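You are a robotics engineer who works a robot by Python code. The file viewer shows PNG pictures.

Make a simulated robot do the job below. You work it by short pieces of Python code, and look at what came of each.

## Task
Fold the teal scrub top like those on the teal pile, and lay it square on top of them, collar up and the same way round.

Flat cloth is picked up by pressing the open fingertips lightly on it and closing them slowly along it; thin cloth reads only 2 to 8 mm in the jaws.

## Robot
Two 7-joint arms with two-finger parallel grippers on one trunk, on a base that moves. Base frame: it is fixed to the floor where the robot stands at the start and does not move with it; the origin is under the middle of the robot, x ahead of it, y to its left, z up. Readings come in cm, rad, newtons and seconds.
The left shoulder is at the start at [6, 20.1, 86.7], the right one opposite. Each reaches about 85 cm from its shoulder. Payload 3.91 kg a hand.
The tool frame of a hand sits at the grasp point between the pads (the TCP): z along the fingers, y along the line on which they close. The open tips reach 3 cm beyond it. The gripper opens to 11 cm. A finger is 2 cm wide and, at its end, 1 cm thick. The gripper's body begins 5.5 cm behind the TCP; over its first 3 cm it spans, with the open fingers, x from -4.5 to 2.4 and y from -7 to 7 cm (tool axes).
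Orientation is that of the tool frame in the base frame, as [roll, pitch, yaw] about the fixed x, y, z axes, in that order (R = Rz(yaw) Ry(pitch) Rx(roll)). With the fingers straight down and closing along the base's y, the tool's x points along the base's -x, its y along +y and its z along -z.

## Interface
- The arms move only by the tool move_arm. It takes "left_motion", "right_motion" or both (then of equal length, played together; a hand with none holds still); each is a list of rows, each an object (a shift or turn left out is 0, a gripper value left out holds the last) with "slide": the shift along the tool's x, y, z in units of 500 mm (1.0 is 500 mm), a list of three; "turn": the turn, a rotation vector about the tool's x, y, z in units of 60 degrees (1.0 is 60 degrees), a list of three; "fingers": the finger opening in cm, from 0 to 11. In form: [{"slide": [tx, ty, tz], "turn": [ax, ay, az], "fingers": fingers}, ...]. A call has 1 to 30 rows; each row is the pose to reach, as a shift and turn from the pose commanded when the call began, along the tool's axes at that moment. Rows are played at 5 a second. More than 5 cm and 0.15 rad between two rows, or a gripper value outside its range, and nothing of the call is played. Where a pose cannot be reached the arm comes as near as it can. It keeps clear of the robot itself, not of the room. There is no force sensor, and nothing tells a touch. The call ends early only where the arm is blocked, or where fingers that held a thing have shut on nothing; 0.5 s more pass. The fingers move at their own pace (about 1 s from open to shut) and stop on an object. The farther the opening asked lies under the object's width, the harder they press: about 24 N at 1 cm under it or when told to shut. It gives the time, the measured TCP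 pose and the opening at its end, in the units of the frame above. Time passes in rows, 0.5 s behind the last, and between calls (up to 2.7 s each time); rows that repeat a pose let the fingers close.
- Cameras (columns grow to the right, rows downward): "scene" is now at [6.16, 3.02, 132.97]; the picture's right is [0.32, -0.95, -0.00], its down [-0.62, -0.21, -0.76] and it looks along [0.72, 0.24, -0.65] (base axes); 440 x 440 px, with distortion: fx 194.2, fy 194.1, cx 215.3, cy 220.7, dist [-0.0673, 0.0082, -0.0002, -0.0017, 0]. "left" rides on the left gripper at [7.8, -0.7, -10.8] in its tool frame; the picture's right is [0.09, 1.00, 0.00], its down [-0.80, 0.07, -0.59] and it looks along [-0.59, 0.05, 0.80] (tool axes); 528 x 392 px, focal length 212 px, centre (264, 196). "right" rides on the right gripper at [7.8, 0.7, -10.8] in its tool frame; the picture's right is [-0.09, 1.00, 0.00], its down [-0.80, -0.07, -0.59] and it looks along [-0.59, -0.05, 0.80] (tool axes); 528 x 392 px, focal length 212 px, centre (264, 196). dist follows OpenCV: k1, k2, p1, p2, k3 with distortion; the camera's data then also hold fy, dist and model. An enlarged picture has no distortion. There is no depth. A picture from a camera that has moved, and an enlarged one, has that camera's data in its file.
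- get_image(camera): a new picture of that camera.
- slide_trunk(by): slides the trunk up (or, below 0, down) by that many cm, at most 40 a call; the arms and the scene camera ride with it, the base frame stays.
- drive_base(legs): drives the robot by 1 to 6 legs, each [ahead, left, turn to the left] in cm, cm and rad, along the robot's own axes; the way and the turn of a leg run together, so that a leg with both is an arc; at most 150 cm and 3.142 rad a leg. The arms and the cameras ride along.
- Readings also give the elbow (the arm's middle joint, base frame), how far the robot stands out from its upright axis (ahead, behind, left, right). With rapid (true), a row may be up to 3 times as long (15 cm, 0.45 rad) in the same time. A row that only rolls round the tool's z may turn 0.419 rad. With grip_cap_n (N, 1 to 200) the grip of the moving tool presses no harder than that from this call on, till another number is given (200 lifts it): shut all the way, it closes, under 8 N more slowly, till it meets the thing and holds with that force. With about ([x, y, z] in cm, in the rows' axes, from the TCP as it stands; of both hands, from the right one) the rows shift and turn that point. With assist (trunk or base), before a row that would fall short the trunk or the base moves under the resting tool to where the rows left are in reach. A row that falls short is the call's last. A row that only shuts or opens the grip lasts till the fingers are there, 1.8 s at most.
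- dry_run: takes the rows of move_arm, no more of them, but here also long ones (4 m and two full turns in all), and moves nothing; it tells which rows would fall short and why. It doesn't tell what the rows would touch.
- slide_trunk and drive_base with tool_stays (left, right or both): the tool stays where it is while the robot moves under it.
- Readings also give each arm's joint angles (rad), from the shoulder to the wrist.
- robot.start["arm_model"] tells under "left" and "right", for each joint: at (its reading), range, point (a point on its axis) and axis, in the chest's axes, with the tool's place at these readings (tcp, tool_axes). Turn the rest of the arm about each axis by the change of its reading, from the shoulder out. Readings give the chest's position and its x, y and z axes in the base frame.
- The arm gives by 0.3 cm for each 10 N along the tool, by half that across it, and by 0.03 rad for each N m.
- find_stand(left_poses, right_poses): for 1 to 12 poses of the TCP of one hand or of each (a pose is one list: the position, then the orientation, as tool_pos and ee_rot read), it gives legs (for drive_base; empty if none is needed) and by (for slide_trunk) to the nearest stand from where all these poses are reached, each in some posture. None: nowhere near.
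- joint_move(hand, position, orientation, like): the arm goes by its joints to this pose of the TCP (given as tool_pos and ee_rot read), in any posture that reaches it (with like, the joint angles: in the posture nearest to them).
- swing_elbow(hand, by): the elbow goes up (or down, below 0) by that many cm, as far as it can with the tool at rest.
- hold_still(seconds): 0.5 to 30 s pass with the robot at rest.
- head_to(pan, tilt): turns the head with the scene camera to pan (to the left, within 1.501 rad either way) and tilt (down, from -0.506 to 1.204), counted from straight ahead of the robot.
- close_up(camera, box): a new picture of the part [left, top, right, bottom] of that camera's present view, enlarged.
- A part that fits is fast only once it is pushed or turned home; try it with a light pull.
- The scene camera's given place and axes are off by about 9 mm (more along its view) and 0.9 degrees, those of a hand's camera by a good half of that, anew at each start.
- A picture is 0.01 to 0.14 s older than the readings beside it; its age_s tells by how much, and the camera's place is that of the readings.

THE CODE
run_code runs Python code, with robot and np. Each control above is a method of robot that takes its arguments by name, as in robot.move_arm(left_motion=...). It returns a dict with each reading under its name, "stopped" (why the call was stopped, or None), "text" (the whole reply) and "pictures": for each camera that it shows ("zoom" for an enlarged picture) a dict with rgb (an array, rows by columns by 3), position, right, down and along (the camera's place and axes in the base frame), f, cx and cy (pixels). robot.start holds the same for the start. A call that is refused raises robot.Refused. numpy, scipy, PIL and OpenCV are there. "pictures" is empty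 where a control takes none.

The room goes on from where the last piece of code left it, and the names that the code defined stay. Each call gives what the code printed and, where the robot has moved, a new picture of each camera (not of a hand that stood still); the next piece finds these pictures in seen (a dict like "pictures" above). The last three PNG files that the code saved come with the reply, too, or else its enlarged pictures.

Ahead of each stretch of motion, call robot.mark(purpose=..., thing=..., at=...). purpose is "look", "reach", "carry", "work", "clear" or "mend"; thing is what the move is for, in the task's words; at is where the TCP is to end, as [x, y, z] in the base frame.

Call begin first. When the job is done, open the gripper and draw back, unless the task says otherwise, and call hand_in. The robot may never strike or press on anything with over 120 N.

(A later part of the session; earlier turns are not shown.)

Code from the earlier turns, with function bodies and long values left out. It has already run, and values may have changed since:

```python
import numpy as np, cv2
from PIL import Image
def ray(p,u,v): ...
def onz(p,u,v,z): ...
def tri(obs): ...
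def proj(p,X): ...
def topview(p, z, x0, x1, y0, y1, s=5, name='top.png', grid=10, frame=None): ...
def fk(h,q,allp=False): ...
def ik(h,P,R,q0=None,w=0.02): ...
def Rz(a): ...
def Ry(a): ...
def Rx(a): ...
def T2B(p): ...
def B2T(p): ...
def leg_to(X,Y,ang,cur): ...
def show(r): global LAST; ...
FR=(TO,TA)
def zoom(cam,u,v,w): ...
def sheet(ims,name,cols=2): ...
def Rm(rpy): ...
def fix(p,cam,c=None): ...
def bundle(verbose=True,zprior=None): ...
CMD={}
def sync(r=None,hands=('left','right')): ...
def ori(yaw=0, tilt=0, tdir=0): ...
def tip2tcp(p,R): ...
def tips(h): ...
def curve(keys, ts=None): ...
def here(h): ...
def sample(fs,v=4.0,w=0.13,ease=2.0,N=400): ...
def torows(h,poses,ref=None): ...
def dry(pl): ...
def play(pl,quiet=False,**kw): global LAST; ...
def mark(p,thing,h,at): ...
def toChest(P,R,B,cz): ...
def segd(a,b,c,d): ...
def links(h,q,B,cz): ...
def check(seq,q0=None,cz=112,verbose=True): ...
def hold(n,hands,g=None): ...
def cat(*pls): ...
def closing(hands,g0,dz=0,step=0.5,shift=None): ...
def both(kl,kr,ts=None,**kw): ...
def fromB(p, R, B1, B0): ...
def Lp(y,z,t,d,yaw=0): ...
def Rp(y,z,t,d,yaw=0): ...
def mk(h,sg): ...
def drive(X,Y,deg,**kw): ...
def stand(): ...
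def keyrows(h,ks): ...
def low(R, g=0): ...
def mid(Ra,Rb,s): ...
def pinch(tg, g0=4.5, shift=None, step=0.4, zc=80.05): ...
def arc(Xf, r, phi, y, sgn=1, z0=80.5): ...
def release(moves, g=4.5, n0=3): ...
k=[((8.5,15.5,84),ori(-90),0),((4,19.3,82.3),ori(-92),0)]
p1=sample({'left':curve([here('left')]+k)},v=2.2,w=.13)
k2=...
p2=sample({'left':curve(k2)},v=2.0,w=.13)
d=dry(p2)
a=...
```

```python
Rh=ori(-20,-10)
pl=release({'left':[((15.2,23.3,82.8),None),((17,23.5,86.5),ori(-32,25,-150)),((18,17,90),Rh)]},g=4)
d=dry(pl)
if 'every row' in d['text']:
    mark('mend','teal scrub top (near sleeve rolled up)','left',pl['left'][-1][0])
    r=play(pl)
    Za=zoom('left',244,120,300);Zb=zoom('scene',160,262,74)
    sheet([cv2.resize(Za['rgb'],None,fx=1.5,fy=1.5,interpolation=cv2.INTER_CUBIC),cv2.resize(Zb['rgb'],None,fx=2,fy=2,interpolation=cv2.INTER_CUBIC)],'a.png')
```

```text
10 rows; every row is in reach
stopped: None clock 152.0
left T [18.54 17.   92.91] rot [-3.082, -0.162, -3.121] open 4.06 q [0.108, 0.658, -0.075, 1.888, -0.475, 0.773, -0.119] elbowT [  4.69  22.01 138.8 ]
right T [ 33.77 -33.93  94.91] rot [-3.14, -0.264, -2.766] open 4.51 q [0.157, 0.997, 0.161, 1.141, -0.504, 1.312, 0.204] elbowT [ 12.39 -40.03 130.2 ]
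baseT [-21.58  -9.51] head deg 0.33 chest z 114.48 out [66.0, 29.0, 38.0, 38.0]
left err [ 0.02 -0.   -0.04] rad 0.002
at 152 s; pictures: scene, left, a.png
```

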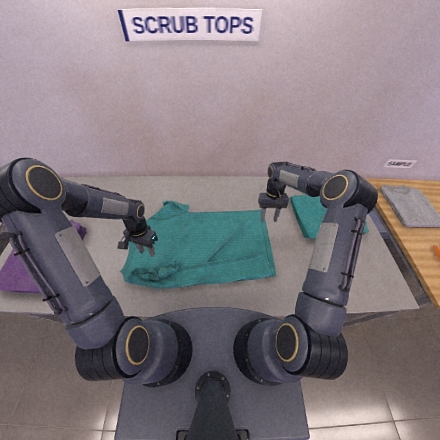

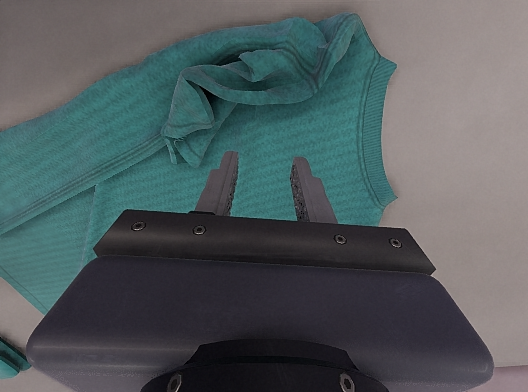

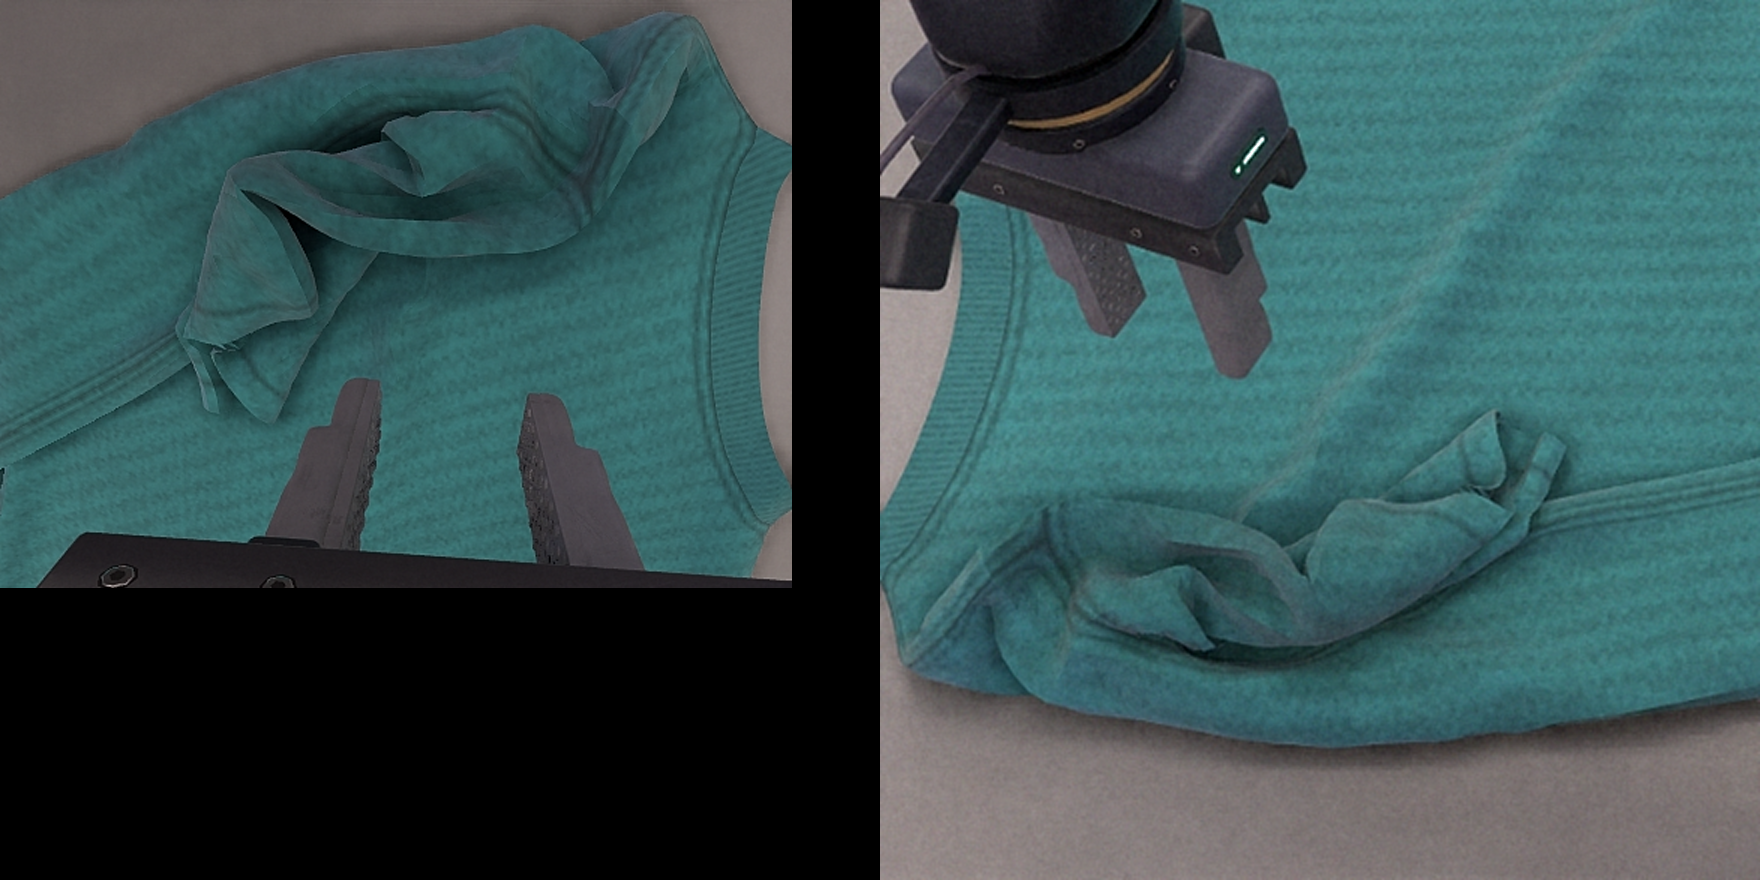

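```python
A=fix(Za,'left');Bc=fix(Zb,'scene')
for n,(a,b) in dict(tip=((318,305),(1355,499)),corner=((240,187),(1308,583)),cuffend=((185,338),(1512,517)),cufftop=((213,343),(1475,490)),mid=((276,421),(1497,411)),low=((217,412),(1550,433)),sp=((586,227),(1052,506)),bump=((425,195),(1192,567)),foldc=((688,17),(905,660))).items():
    X,e=tri([(A,a[0]/1.5,a[1]/1.5),(Bc,(b[0]-880)/2,b[1]/2)]);print(n,B2T(X),np.round(e,2))
topview(A,83,4,26,0,32,s=30,name='a.png',frame=FR,grid=2)
```

```text
tip [14.68 12.09 82.88] [0.1 0.1]
corner [10.45 12.16 86.34] [0.11 0.11]
cuffend [14.34  6.29 82.56] [0.14 0.14]
cufftop [14.9   7.64 83.32] [0.02 0.02]
mid [19.13  7.74 80.85] [0.01 0.01]
low [17.94  5.51 81.46] [0.01 0.01]
sp [14.35 22.6  83.5 ] [0.14 0.14]
bump [12.04 17.28 83.4 ] [0.01 0.01]
foldc [ 9.22 26.95 82.05] [0.19 0.19]
at 152 s; pictures: a.png
```

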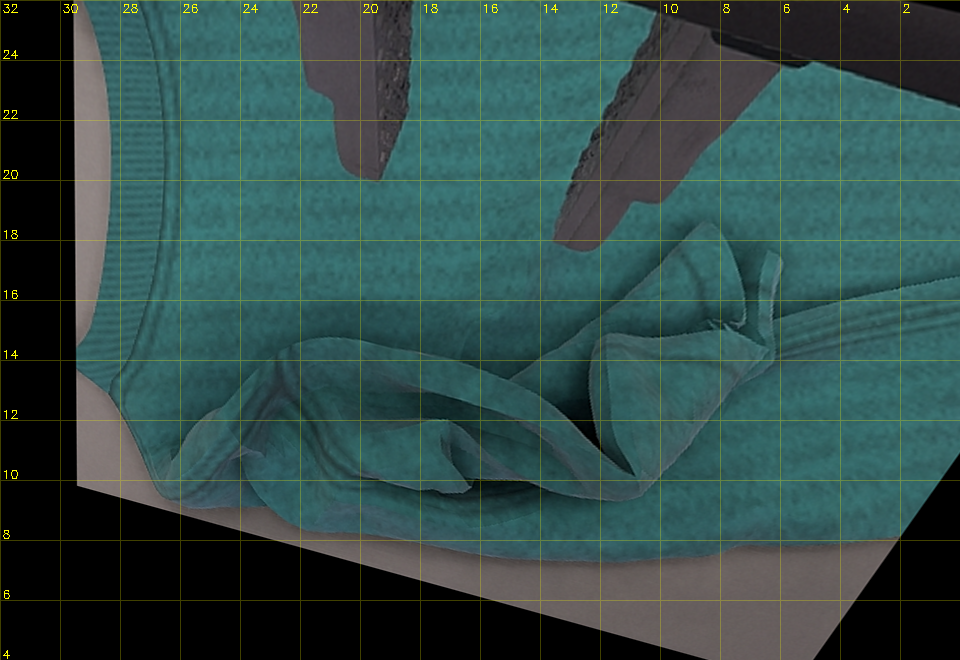

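```python
Rh=ori(0)
pl=sample({'left':curve([here('left'),((14.4,10.9,86.5),Rh,4),((14.3,10.9,82.2),Rh,4)],[0,.65,1])},v=2.2)
mark('mend','teal scrub top (near sleeve rolled up)','left',pl['left'][-1][0])
r=play(pl,quiet=True)
a=zoom('left',264,150,220)
P,R,_=CMD['left'];r=play({'left':[(P,R,0),(P,R,0)]})
b=zoom('left',264,150,220)
sheet([a['rgb'],b['rgb']],'a.png')
```

```text
stopped: None clock 159.4
left T [14.34 10.82 85.14] rot [3.142, -0.003, -2.768] open 0.41 q [-0.199, 0.88, -0.349, 2.142, -0.536, 0.166, 0.497] elbowT [  9.64  13.29 136.5 ]
right T [ 33.77 -33.96  94.9 ] rot [3.142, -0.264, -2.766] open 4.51 q [0.157, 0.997, 0.161, 1.141, -0.504, 1.312, 0.204] elbowT [ 12.39 -40.03 130.2 ]
baseT [-21.58  -9.51] head deg 0.33 chest z 114.48 out [66.0, 29.0, 29.0, 38.0]
left err [ 0.04 -0.08 -0.06] rad 0.003
at 160 s; pictures: scene, left, a.png
```

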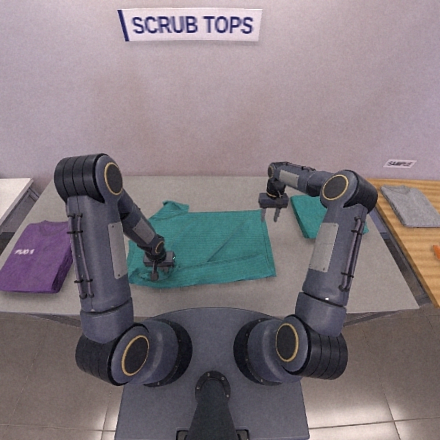

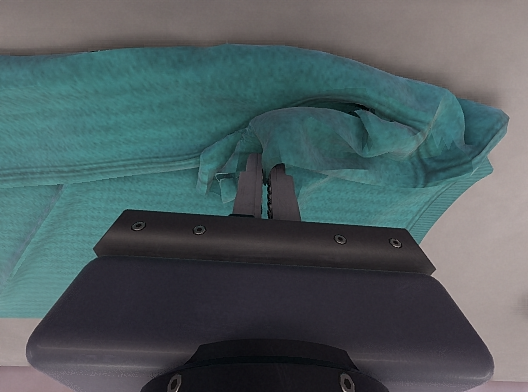

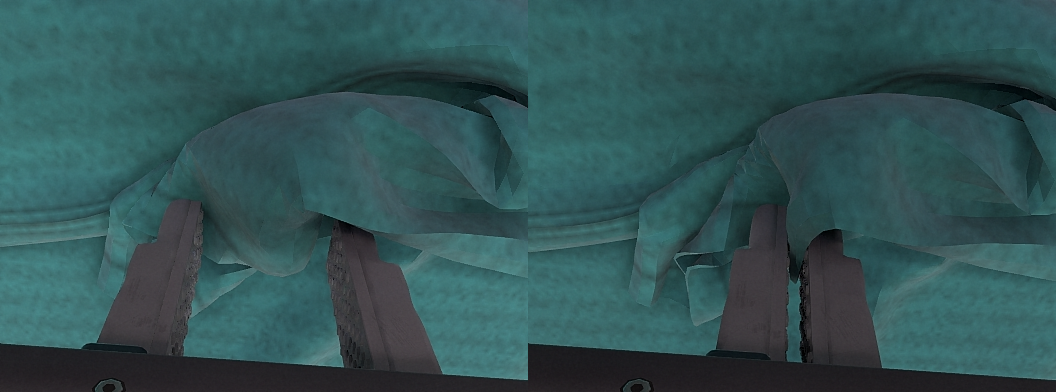

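```python
k=[((17,11.5,88),ori(-8,-4),0),((24,12.5,88.5),ori(-20,-10,-20),0),((29.5,13.2,83.2),ori(-30,-15,-30),0)]
pl=sample({'left':curve([here('left')]+k)},v=2.2)
d=dry(pl)
if 'every row' in d['text']:
    mark('work','teal scrub top (lay the near sleeve in)','left',pl['left'][-1][0])
    r=play(pl)
    a=zoom('left',264,140,400);b=zoom('scene',160,260,90)
    sheet([cv2.resize(a['rgb'],None,fx=1.5,fy=1.5,interpolation=cv2.INTER_CUBIC),cv2.resize(b['rgb'],None,fx=1.6,fy=1.6,interpolation=cv2.INTER_CUBIC)],'a.png')
    a=zoom('scene',200,250,200);topview(fix(a,'scene'),80.8,-2,65,-48,42,s=12,name='c.png',frame=FR,grid=5)
```

```text
13 rows; every row is in reach
stopped: None clock 162.6
left T [30.19 12.71 86.04] rot [3.14, -0.258, 2.995] open 0.41 q [0.031, 1.093, -0.023, 1.34, -0.553, 1.007, -0.157] elbowT [ 14.17  16.88 128.8 ]
right T [ 33.76 -33.96  94.91] rot [3.142, -0.264, -2.766] open 4.51 q [0.157, 0.995, 0.161, 1.145, -0.504, 1.311, 0.204] elbowT [ 12.3  -39.99 130.3 ]
baseT [-21.58  -9.51] head deg 0.33 chest z 114.44 out [66.0, 29.0, 33.0, 38.0]
left err [ 0.02 -0.1  -0.06] rad 0.004
at 163 s; pictures: scene, left, a.png, c.png
```

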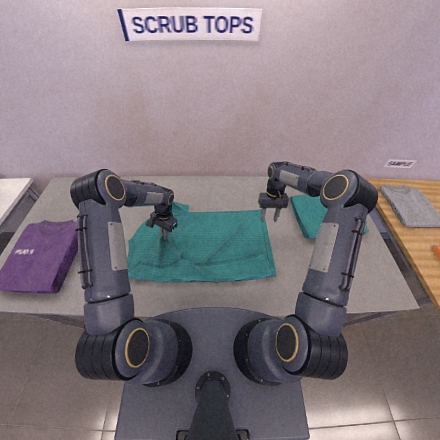

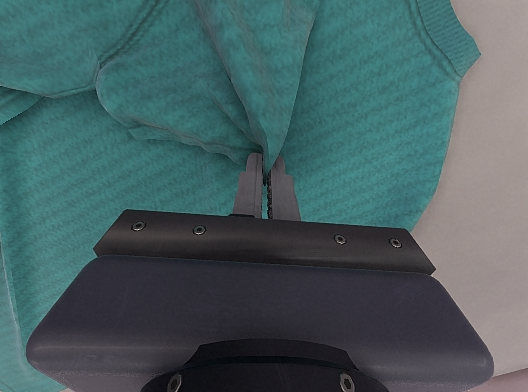

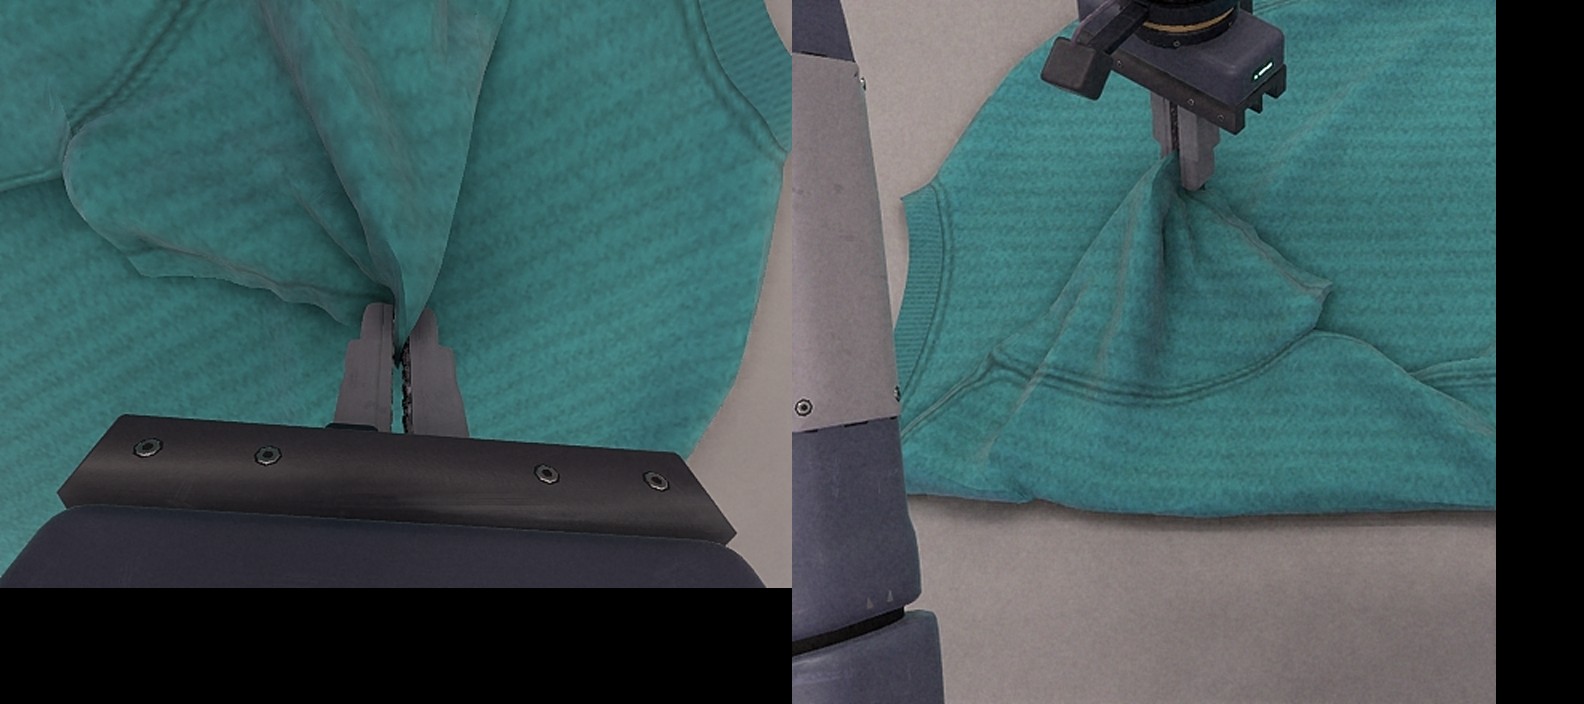

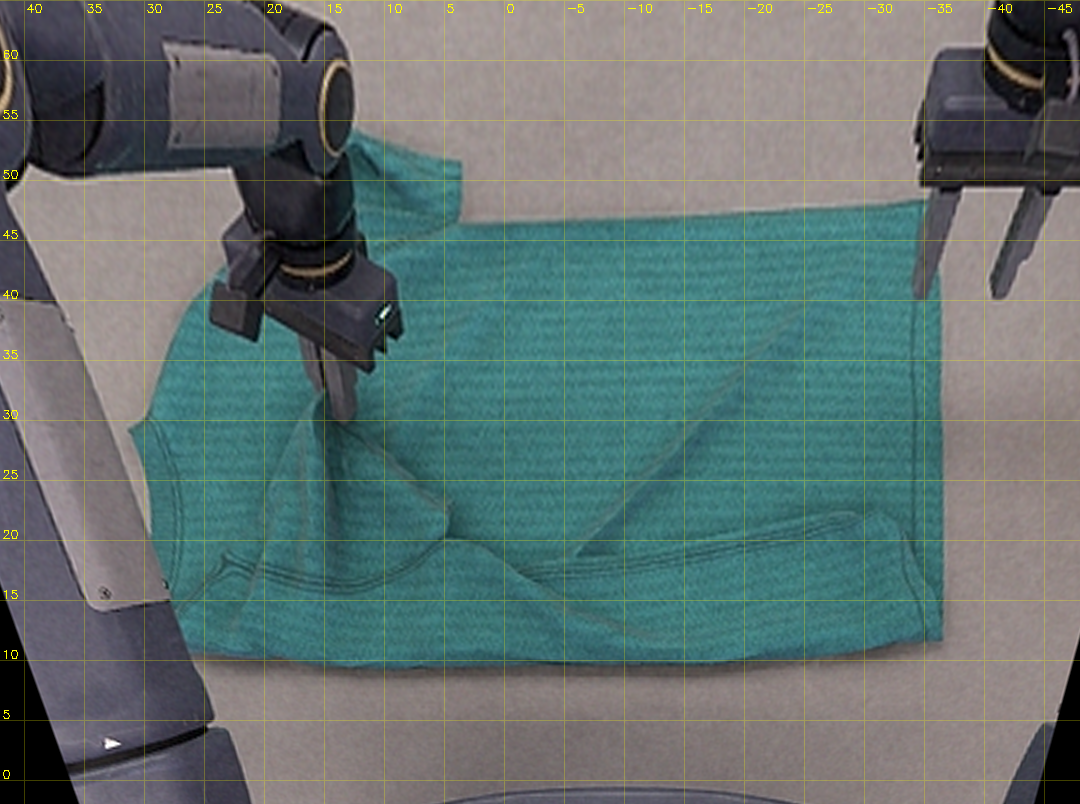

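```python
RLf=ori(0,30);RRf=ori(0,12)
p0=sample({'left':curve([here('left'),((29.5,13.2,82),CMD['left'][1],0)])},v=2)
r=play(p0,quiet=True)
pl=release({'left':[((29.8,13.2,82),None),((32,13.5,86.5),ori(-25,-8,-30)),((44,15,90),ori(-10,18)),((52,15.5,89),RLf)],
            'right':[(tips('right'),None),((36,-33.7,91),ori(0,-8)),((42,-33,88.5),ori(0,5)),((46.5,-32.7,85.5),RRf)]},g=4.5)
d=dry(pl)
if 'every row' in d['text']:
    mark('reach','teal scrub top (far sleeve and hem corner)','left',pl['left'][-1][0])
    r=play(pl)
    Za=zoom('left',264,150,300);Zb=zoom('scene',175,210,74);Zc=zoom('right',264,150,300)
    sheet([cv2.resize(Za['rgb'],None,fx=1.5,fy=1.5,interpolation=cv2.INTER_CUBIC),cv2.resize(Zb['rgb'],None,fx=2,fy=2,interpolation=cv2.INTER_CUBIC)],'a.png')
    sheet([topview(fix(Za,'left'),81,40,64,0,28,s=22,name=None,frame=FR,grid=2),topview(fix(Zc,'right'),80.4,34,58,-46,-18,s=22,name=None,frame=FR,grid=2)],'b.png')
    a=zoom('scene',200,250,200);topview(fix(a,'scene'),80.8,-2,65,-48,42,s=12,name='c.png',frame=FR,grid=5)
```

```text
13 rows; every row is in reach
stopped: None clock 167.9
left T [50.48 15.38 91.65] rot [3.142, 0.525, -2.768] open 4.51 q [0.07, 1.119, -0.077, 1.059, -0.454, 0.431, 0.18] elbowT [ 14.5   17.72 127.6 ]
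right T [ 45.79 -32.67  88.48] rot [-3.142, 0.211, -2.766] open 4.51 q [0.141, 1.176, 0.12, 0.988, -0.609, 0.808, 0.246] elbowT [ 15.19 -38.12 125.2 ]
baseT [-21.58  -9.51] head deg 0.33 chest z 114.44 out [75.0, 29.0, 33.0, 36.0]
left err [-0.02 -0.12  0.05] rad 0.002
right err [-0.08  0.03  0.05] rad 0.002
at 168 s; pictures: scene, right, left, a.png, b.png, c.png
```

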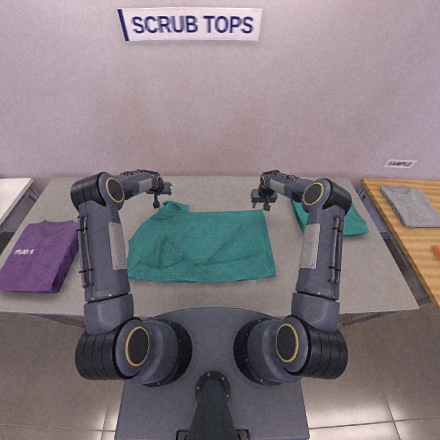

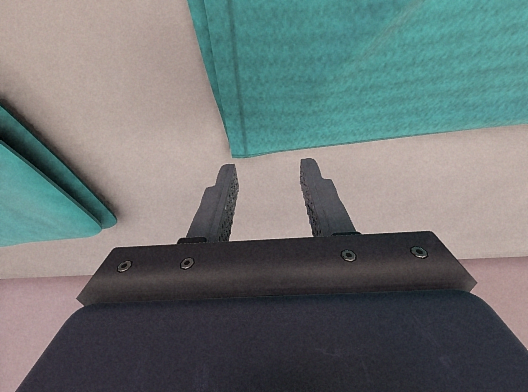

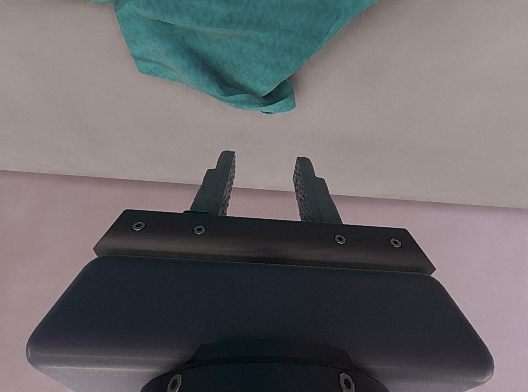

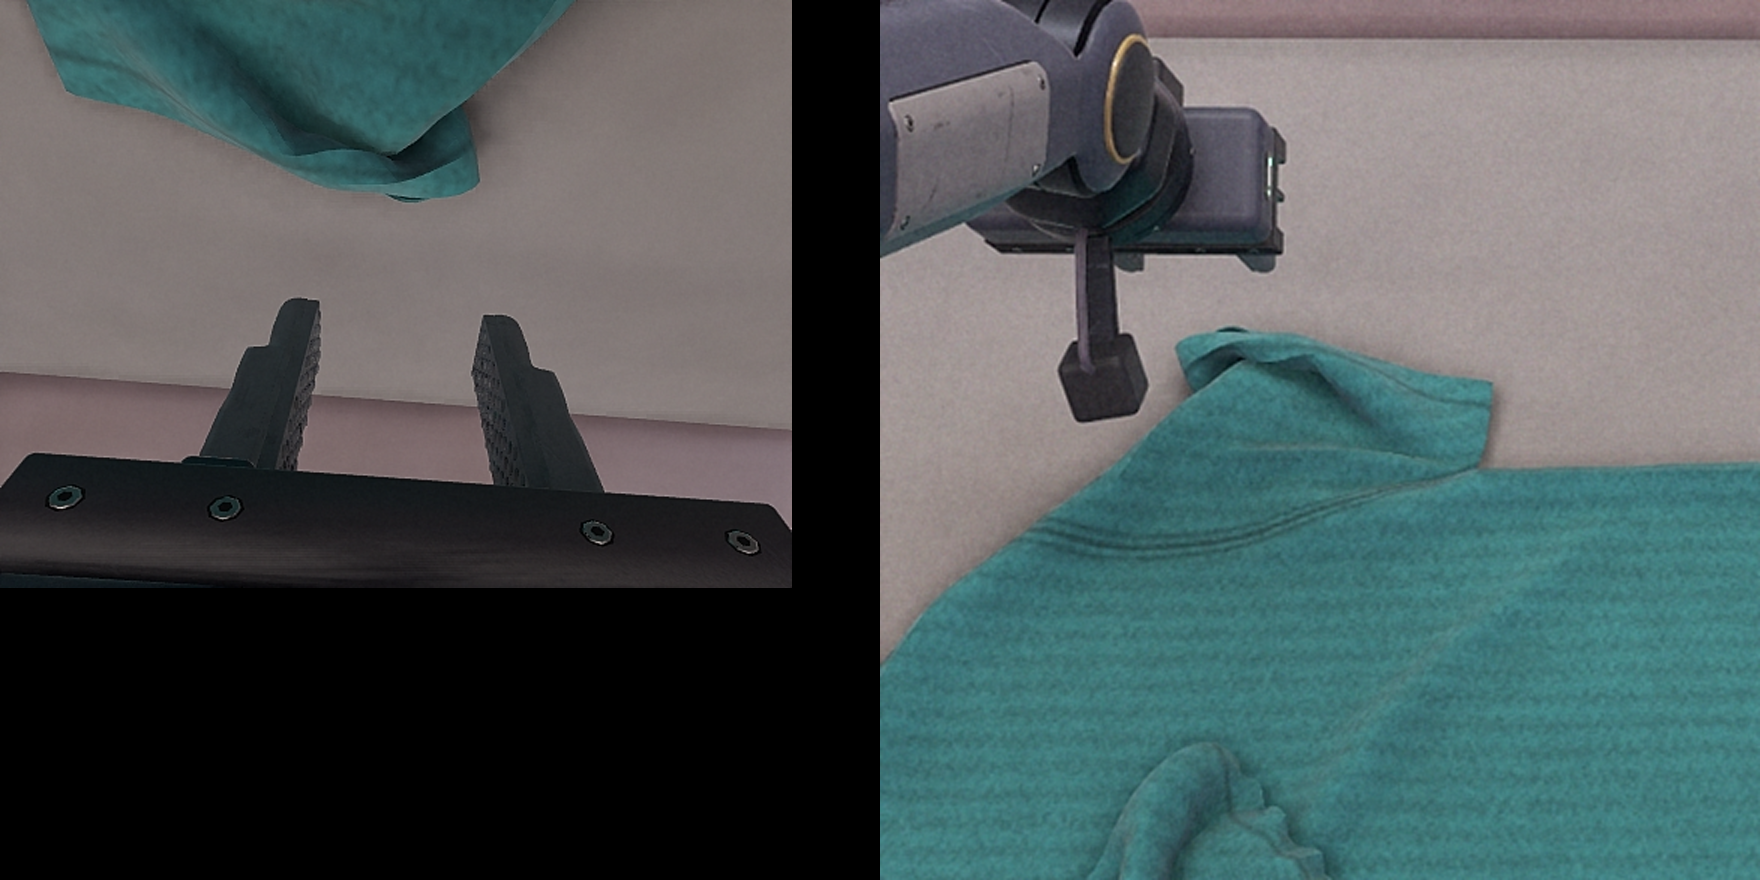

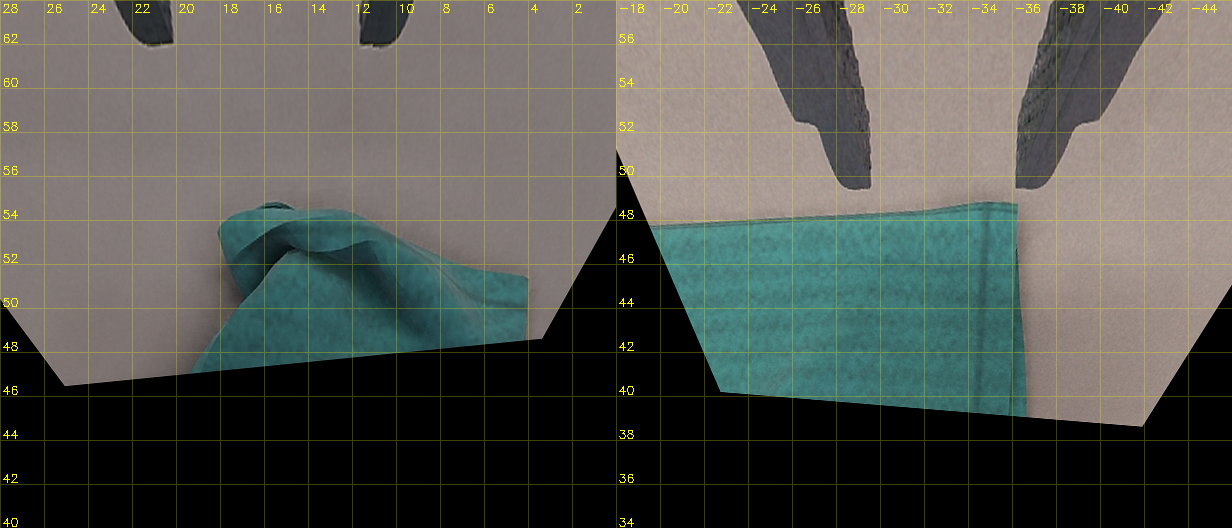

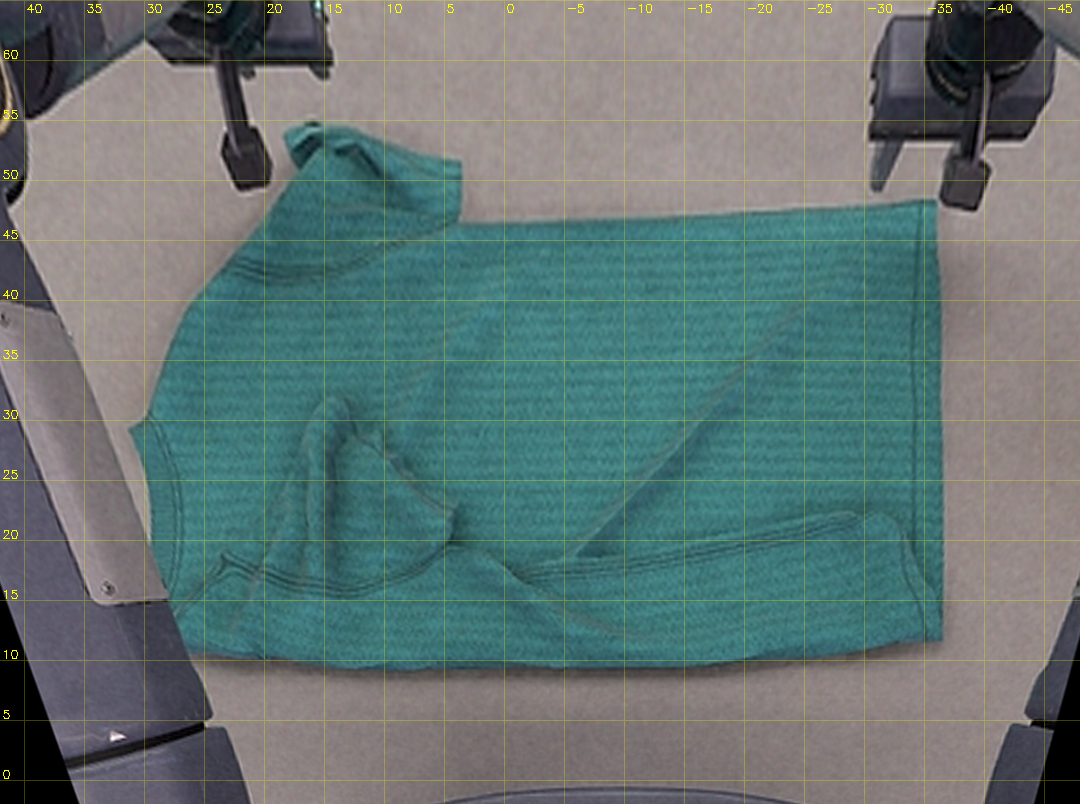

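```python
Za=zoom('left',250,90,110);Zb=zoom('scene',172,205,36)
sheet([cv2.resize(Za['rgb'],None,fx=1.7,fy=1.7,interpolation=cv2.INTER_CUBIC),cv2.resize(Zb['rgb'],None,fx=1.6,fy=1.6,interpolation=cv2.INTER_CUBIC)],'a.png')
Zr=zoom('right',480,190,90)
```

```text
at 168 s; pictures: a.png
```

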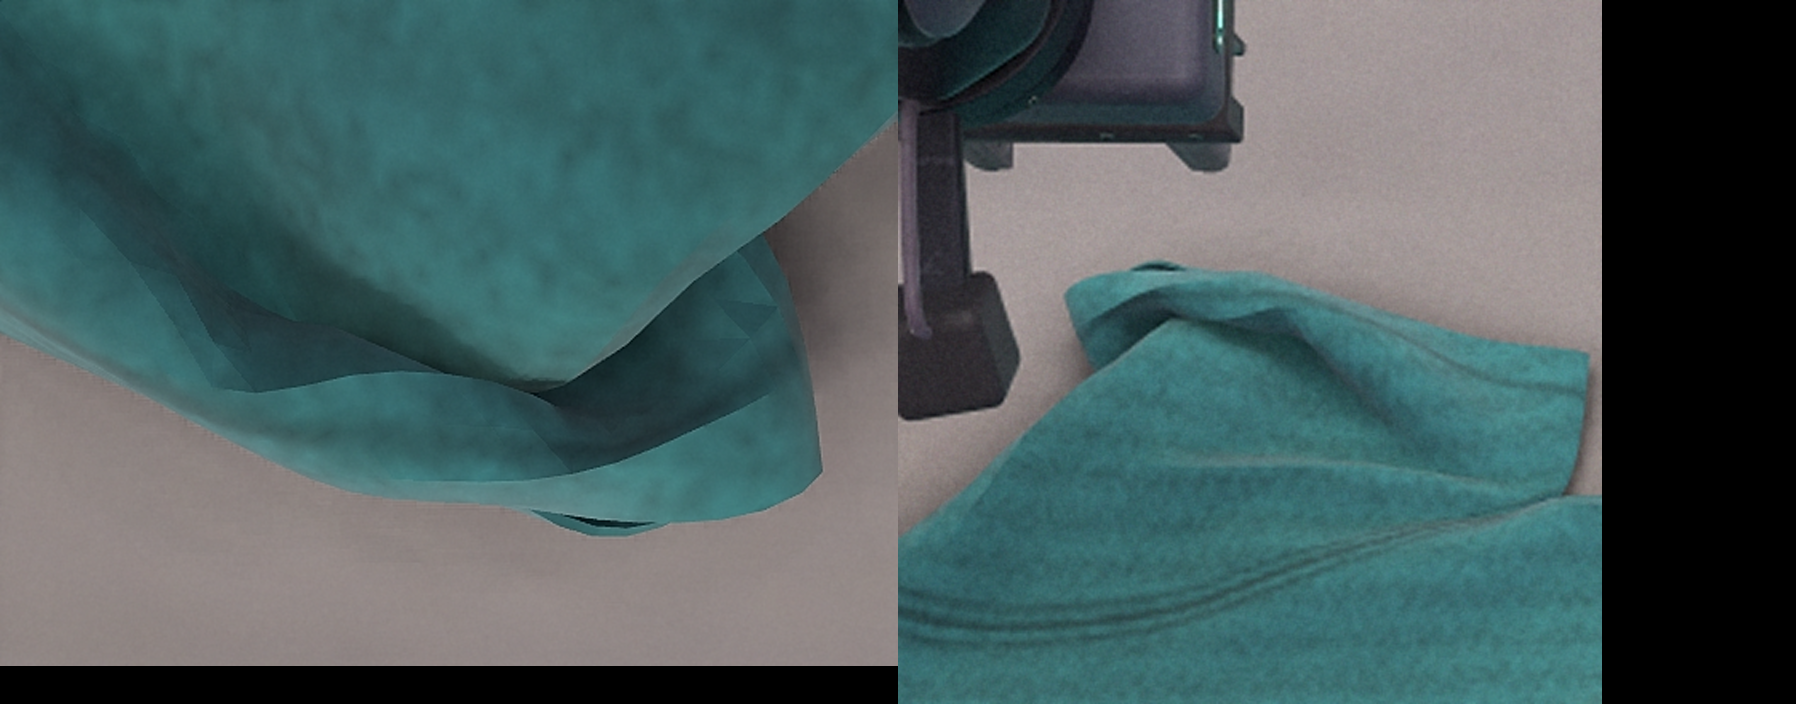

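```python
mark('reach','teal scrub top (far sleeve and hem corner)','left',(52.9,16,83.2))
r=pinch({'left':(54.4,16,80.15),'right':(47.6,-32.6,80.05)},shift={'left':(0,0,0),'right':(0,1.8,0)})
a=zoom('left',262,170,170);b=zoom('right',268,175,170);sheet([a['rgb'],b['rgb']],'a.png')
```

```text
left press [-0.02 -0.09  0.14]
right press [-0.07 -0.05  0.23]
stopped: None clock 172.3
left T [52.91 15.86 83.3 ] rot [-3.136, 0.527, -2.766] open 0.22 q [0.145, 1.368, -0.04, 0.798, -0.442, 0.428, 0.11] elbowT [ 16.9   17.53 119.2 ]
right T [ 47.   -30.91  83.4 ] rot [-3.136, 0.215, -2.77] open 0.46 q [0.126, 1.326, 0.098, 0.86, -0.609, 0.78, 0.257] elbowT [ 16.81 -36.18 120.7 ]
baseT [-21.58  -9.51] head deg 0.33 chest z 114.44 out [77.0, 29.0, 33.0, 34.0]
left err [ 0.01 -0.14  0.09] rad 0.006
right err [ 0.03 -0.11  0.22] rad 0.009
at 172 s; pictures: scene, right, left, a.png
```

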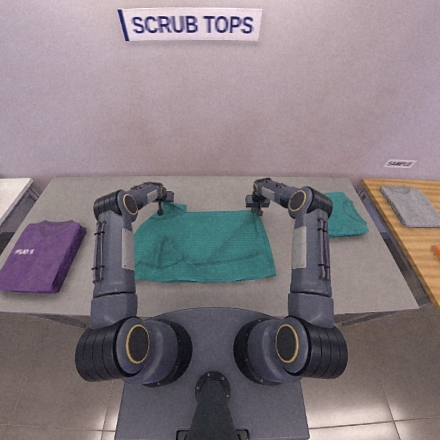

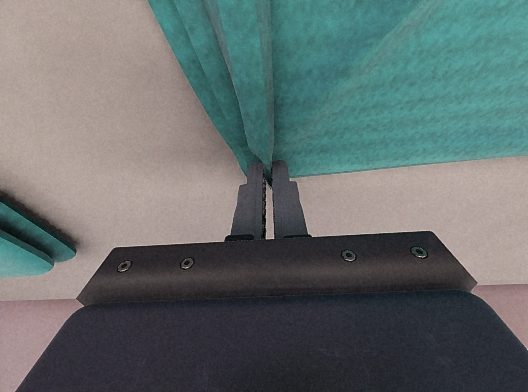

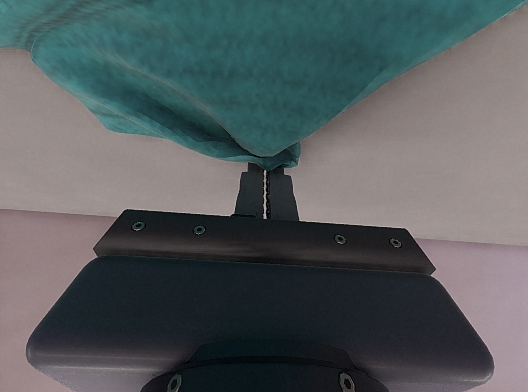

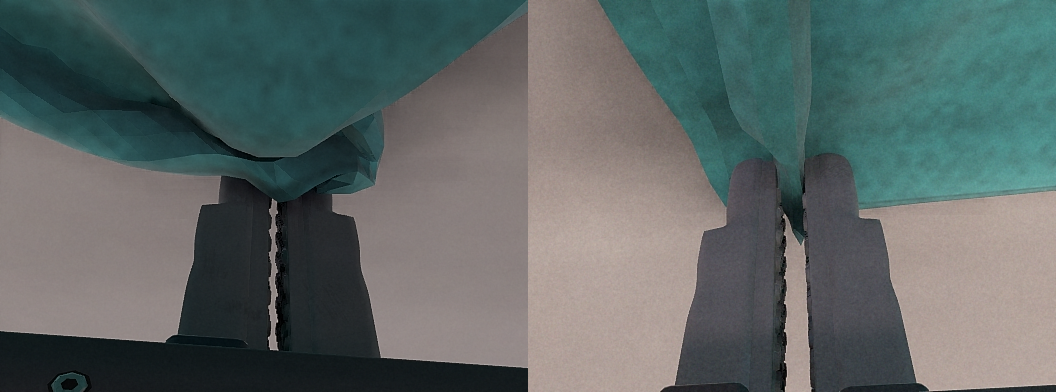

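```python
kl=[((54.2,16,85),ori(0,30),0),((49.5,15.6,91.5),ori(0,26),0),((42,15.2,95),ori(0,24),0)]
kr=[((47.2,-30.8,82.2),ori(0,14),0),((45,-30.9,85.2),ori(0,18),0),((41,-31,86.8),ori(0,24),0)]
pl=both(kl,kr,v=2.4,w=.1,ease=2.5)
d=dry(pl)
if 'every row' in d['text']:
    mark('work','teal scrub top (fold the far side in)','left',(17.8,14.3,85.5))
    r=play(pl)
    a=zoom('scene',200,230,170);Image.fromarray(cv2.resize(a['rgb'],None,fx=2,fy=2,interpolation=cv2.INTER_CUBIC)).save('a.png')
```

```text
12 rows; every row is in reach
stopped: None clock 175.1
left T [40.79 15.14 97.76] rot [3.142, 0.419, -2.766] open 0.22 q [0.002, 0.801, -0.106, 1.471, -0.496, 0.466, 0.264] elbowT [  8.39  18.84 136.6 ]
right T [ 39.7  -31.03  89.58] rot [-3.14, 0.417, -2.766] open 0.46 q [-0.003, 0.963, -0.115, 1.517, -0.782, 0.298, 0.599] elbowT [ 12.09 -36.15 132.7 ]
baseT [-21.58  -9.51] head deg 0.33 chest z 114.47 out [65.0, 29.0, 34.0, 33.0]
left err [ 0.01 -0.06  0.02] rad 0.0
right err [-0.08 -0.03  0.04] rad 0.002
at 175 s; pictures: scene, right, left, a.png
```

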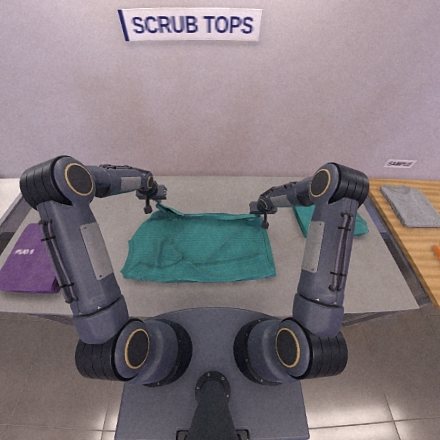

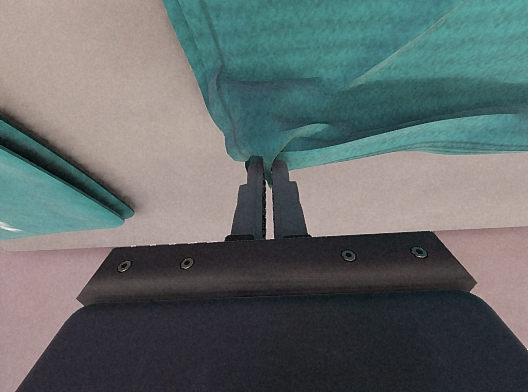

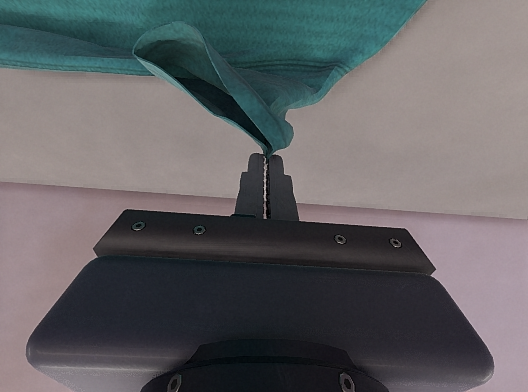

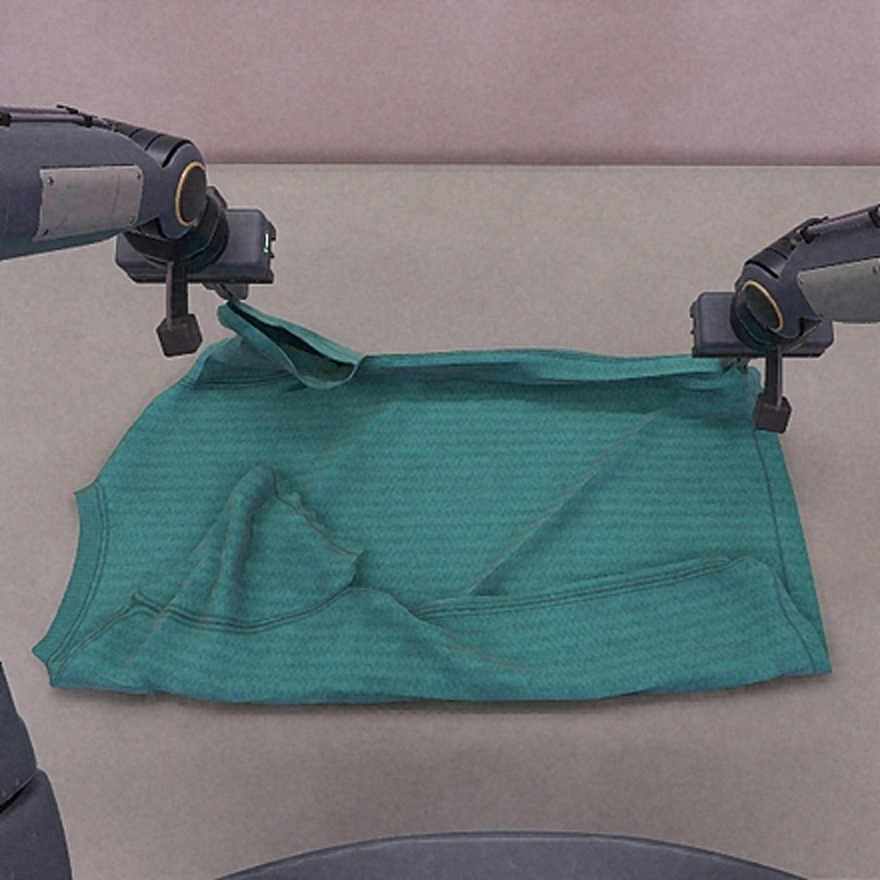

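```python
kl=[((37,15,101),ori(0,26),0),((27,14.6,99),ori(0,30),0),((19,14.4,92),ori(0,36),0),((15.6,14.4,83.8),ori(0,38),0)]
kr=[((38,-31,87.4),ori(0,28),0),((34.5,-31.1,86.7),ori(0,34),0),((31.8,-31.2,85),ori(0,40),0),((30.5,-31.2,83),ori(0,45),0)]
pl=both(kl,kr,ts=[0,.2,.47,.75,1],v=2.4,w=.1,ease=2.5)
d=dry(pl)
if 'every row' in d['text']:
    mark('work','teal scrub top (fold the far side in)','left',pl['left'][-1][0])
    r=play(pl)
    a=zoom('scene',200,240,190);Image.fromarray(cv2.resize(a['rgb'],None,fx=2,fy=2,interpolation=cv2.INTER_CUBIC)).save('a.png')
    topview(fix(a,'scene'),81,-2,55,-48,42,s=12,name='c.png',frame=FR,grid=5)
```

```text
19 rows; every row is in reach
stopped: None clock 180.1
left T [13.74 14.32 86.13] rot [3.14, 0.658, -2.766] open 0.22 q [-0.401, 1.272, -0.791, 2.489, -0.283, -1.164, 0.429] elbowT [ 13.9    2.26 128.1 ]
right T [ 28.31 -31.23  85.16] rot [3.14, 0.787, -2.765] open 0.46 q [-0.515, 1.335, -0.843, 2.086, -0.258, -0.874, 0.641] elbowT [ 12.87 -17.   127.5 ]
baseT [-21.58  -9.51] head deg 0.33 chest z 114.47 out [53.0, 29.0, 29.0, 30.0]
left err [-0.02 -0.08 -0.03] rad 0.006
right err [-0.06 -0.03  0.04] rad 0.003
at 180 s; pictures: scene, right, left, a.png, c.png
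```

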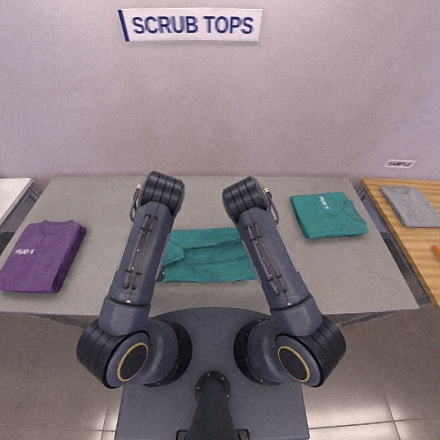

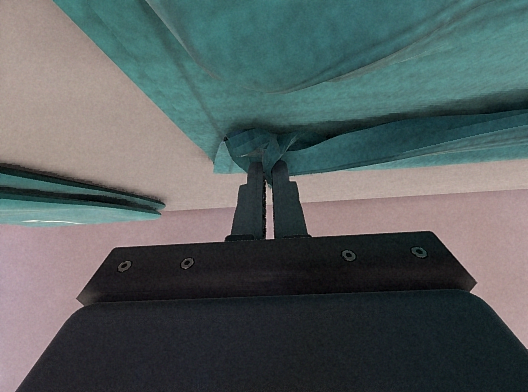

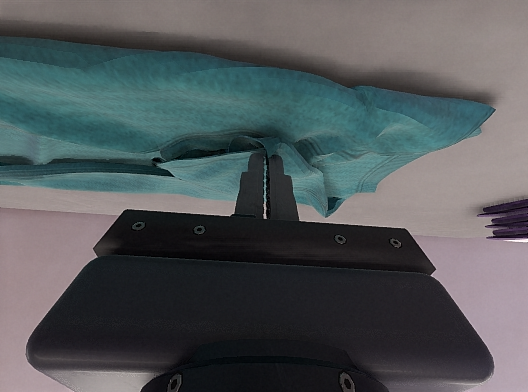

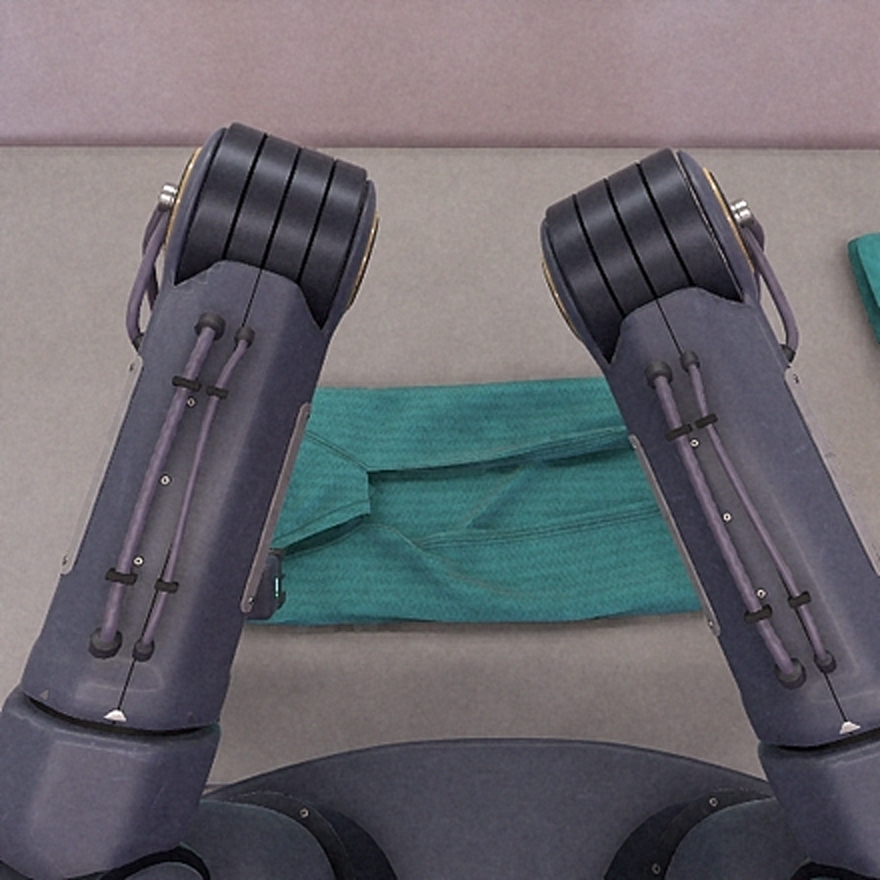

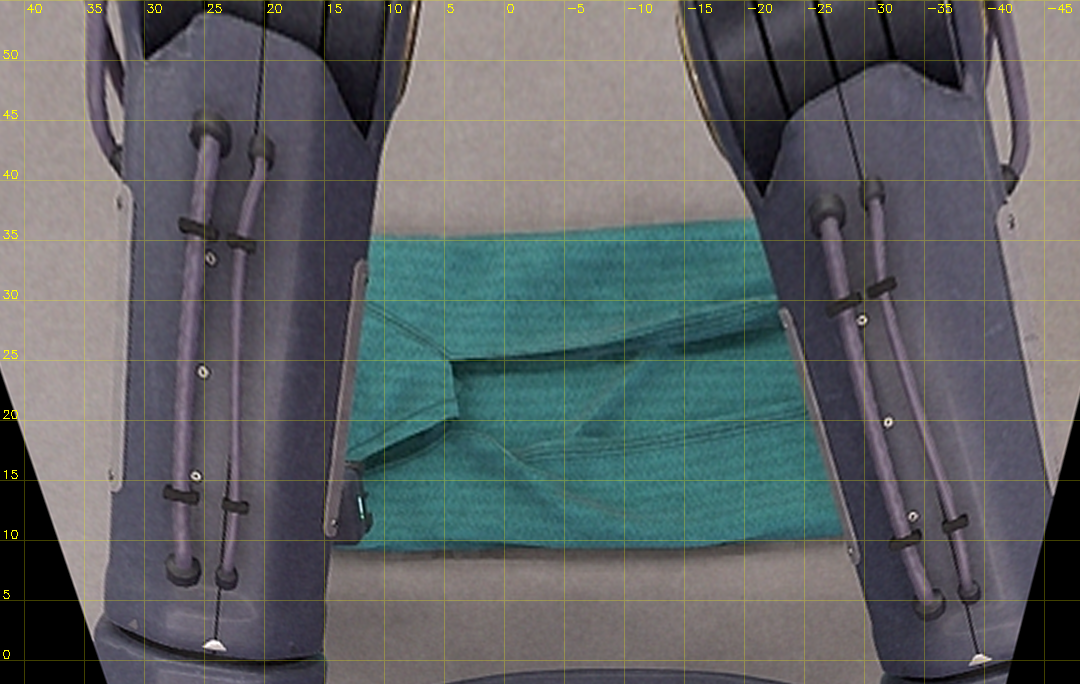

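```python
Rl=CMD['left'][1];Rr_=CMD['right'][1]
L0=[((15.4,14.4,83.3),Rl,0),((15.2,14.4,83),Rl,3),((14.9,14.4,83),Rl,3),((14.5,14.4,83),Rl,3),((14,14.4,83),Rl,3),((13.6,14.4,83.2),Rl,3),((13.3,14.4,83.8),Rl,3),((13.2,14.5,85),Rl,3)]
R0_=[((30.3,-31.2,82.5),Rr_,0),((30.1,-31.2,82.2),Rr_,1.4),((29.6,-31.2,82.1),Rr_,1.4),((28.7,-31.2,82.1),Rr_,1.4),((27.5,-31.2,82.1),Rr_,1.4),((26.2,-31.2,82.2),Rr_,1.4),((25,-31.2,82.5),Rr_,1.4),((24.2,-31.3,83.8),Rr_,1.4)]
p1={'left':keyrows('left',L0),'right':keyrows('right',R0_)}
p2=sample({'left':curve([L0[-1],((17,17,91),ori(-10,28),4.5),((31,29,92),ori(-50,10,-50),4.5)]),'right':curve([R0_[-1],((25,-33,89),ori(0,30),3),((27,-38,92),ori(-20,0),4.5)])},v=3.5)
pl=cat(p1,p2);d=dry(pl)
if 'every row' in d['text']:
    mark('clear','teal scrub top','left',pl['left'][-1][0])
    r=play(pl)
    a=zoom('scene',200,245,190);Image.fromarray(cv2.resize(a['rgb'],None,fx=2,fy=2,interpolation=cv2.INTER_CUBIC)).save('a.png')
    topview(fix(a,'scene'),81,-2,50,-48,42,s=12,name='c.png',frame=FR,grid=5)
```

```text
19 rows; left hand would fall short: row 6, 7, 8, 9, 10 (row 6: the arm would meet the robot's body; short by 0.7 cm and 0.0 rad; another posture of the arm reaches the last pose; with assist the robot looks for a place from which the rows are in reach)
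at 180 s; pictures: scene
```

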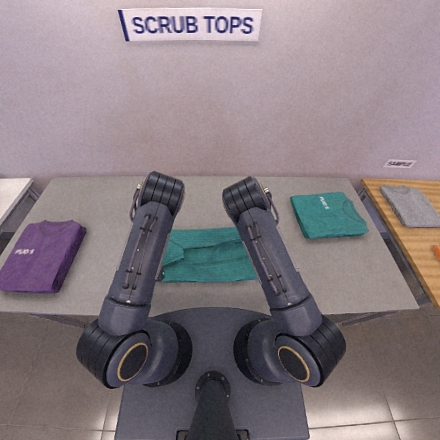

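```python
L0=[((15.5,14.4,83.3),ori(0,37),0),((15.4,14.4,83),ori(0,36),3),((15.2,14.4,83),ori(0,34),3),((14.9,14.4,83),ori(0,32),3),((14.6,14.4,83),ori(0,30),3),((14.4,14.4,83.2),ori(0,28),3),((14.3,14.4,83.8),ori(0,25),3),((14.3,14.5,85),ori(0,22),3)]
p1={'left':keyrows('left',L0),'right':keyrows('right',R0_)}
p2=sample({'left':curve([L0[-1],((19,18,91),ori(-15,12),4.5),((31,29,92),ori(-50,10,-50),4.5)]),'right':curve([R0_[-1],((25,-33,89),ori(0,30),3),((27,-38,92),ori(-20,0),4.5)])},v=3.5)
pl=cat(p1,p2);d=dry(pl)
if 'every row' in d['text']:
    mark('clear','teal scrub top','left',pl['left'][-1][0])
    r=play(pl)
    a=zoom('scene',200,245,190);Image.fromarray(cv2.resize(a['rgb'],None,fx=2,fy=2,interpolation=cv2.INTER_CUBIC)).save('a.png')
    topview(fix(a,'scene'),81,-2,50,-48,42,s=12,name='c.png',frame=FR,grid=5)
```

```text
18 rows; every row is in reach
stopped: None clock 184.9
left T [30.65 29.35 94.98] rot [-3.14, 0.175, 2.648] open 4.51 q [0.714, 0.768, 0.468, 1.44, -0.625, 0.89, -0.911] elbowT [  1.89  33.44 132.1 ]
right T [ 26.88 -37.95  95.06] rot [3.14, -0.005, -3.115] open 4.56 q [0.232, 0.681, 0.073, 1.688, -0.557, 0.796, 0.576] elbowT [  5.04 -43.15 137.5 ]
baseT [-21.58  -9.51] head deg 0.33 chest z 114.5 out [58.0, 29.0, 50.0, 40.0]
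left err [-0.02 -0.05  0.03] rad 0.004
right err [-0.12  0.05  0.06] rad 0.005
at 185 s; pictures: scene, right, left, a.png, c.png
```

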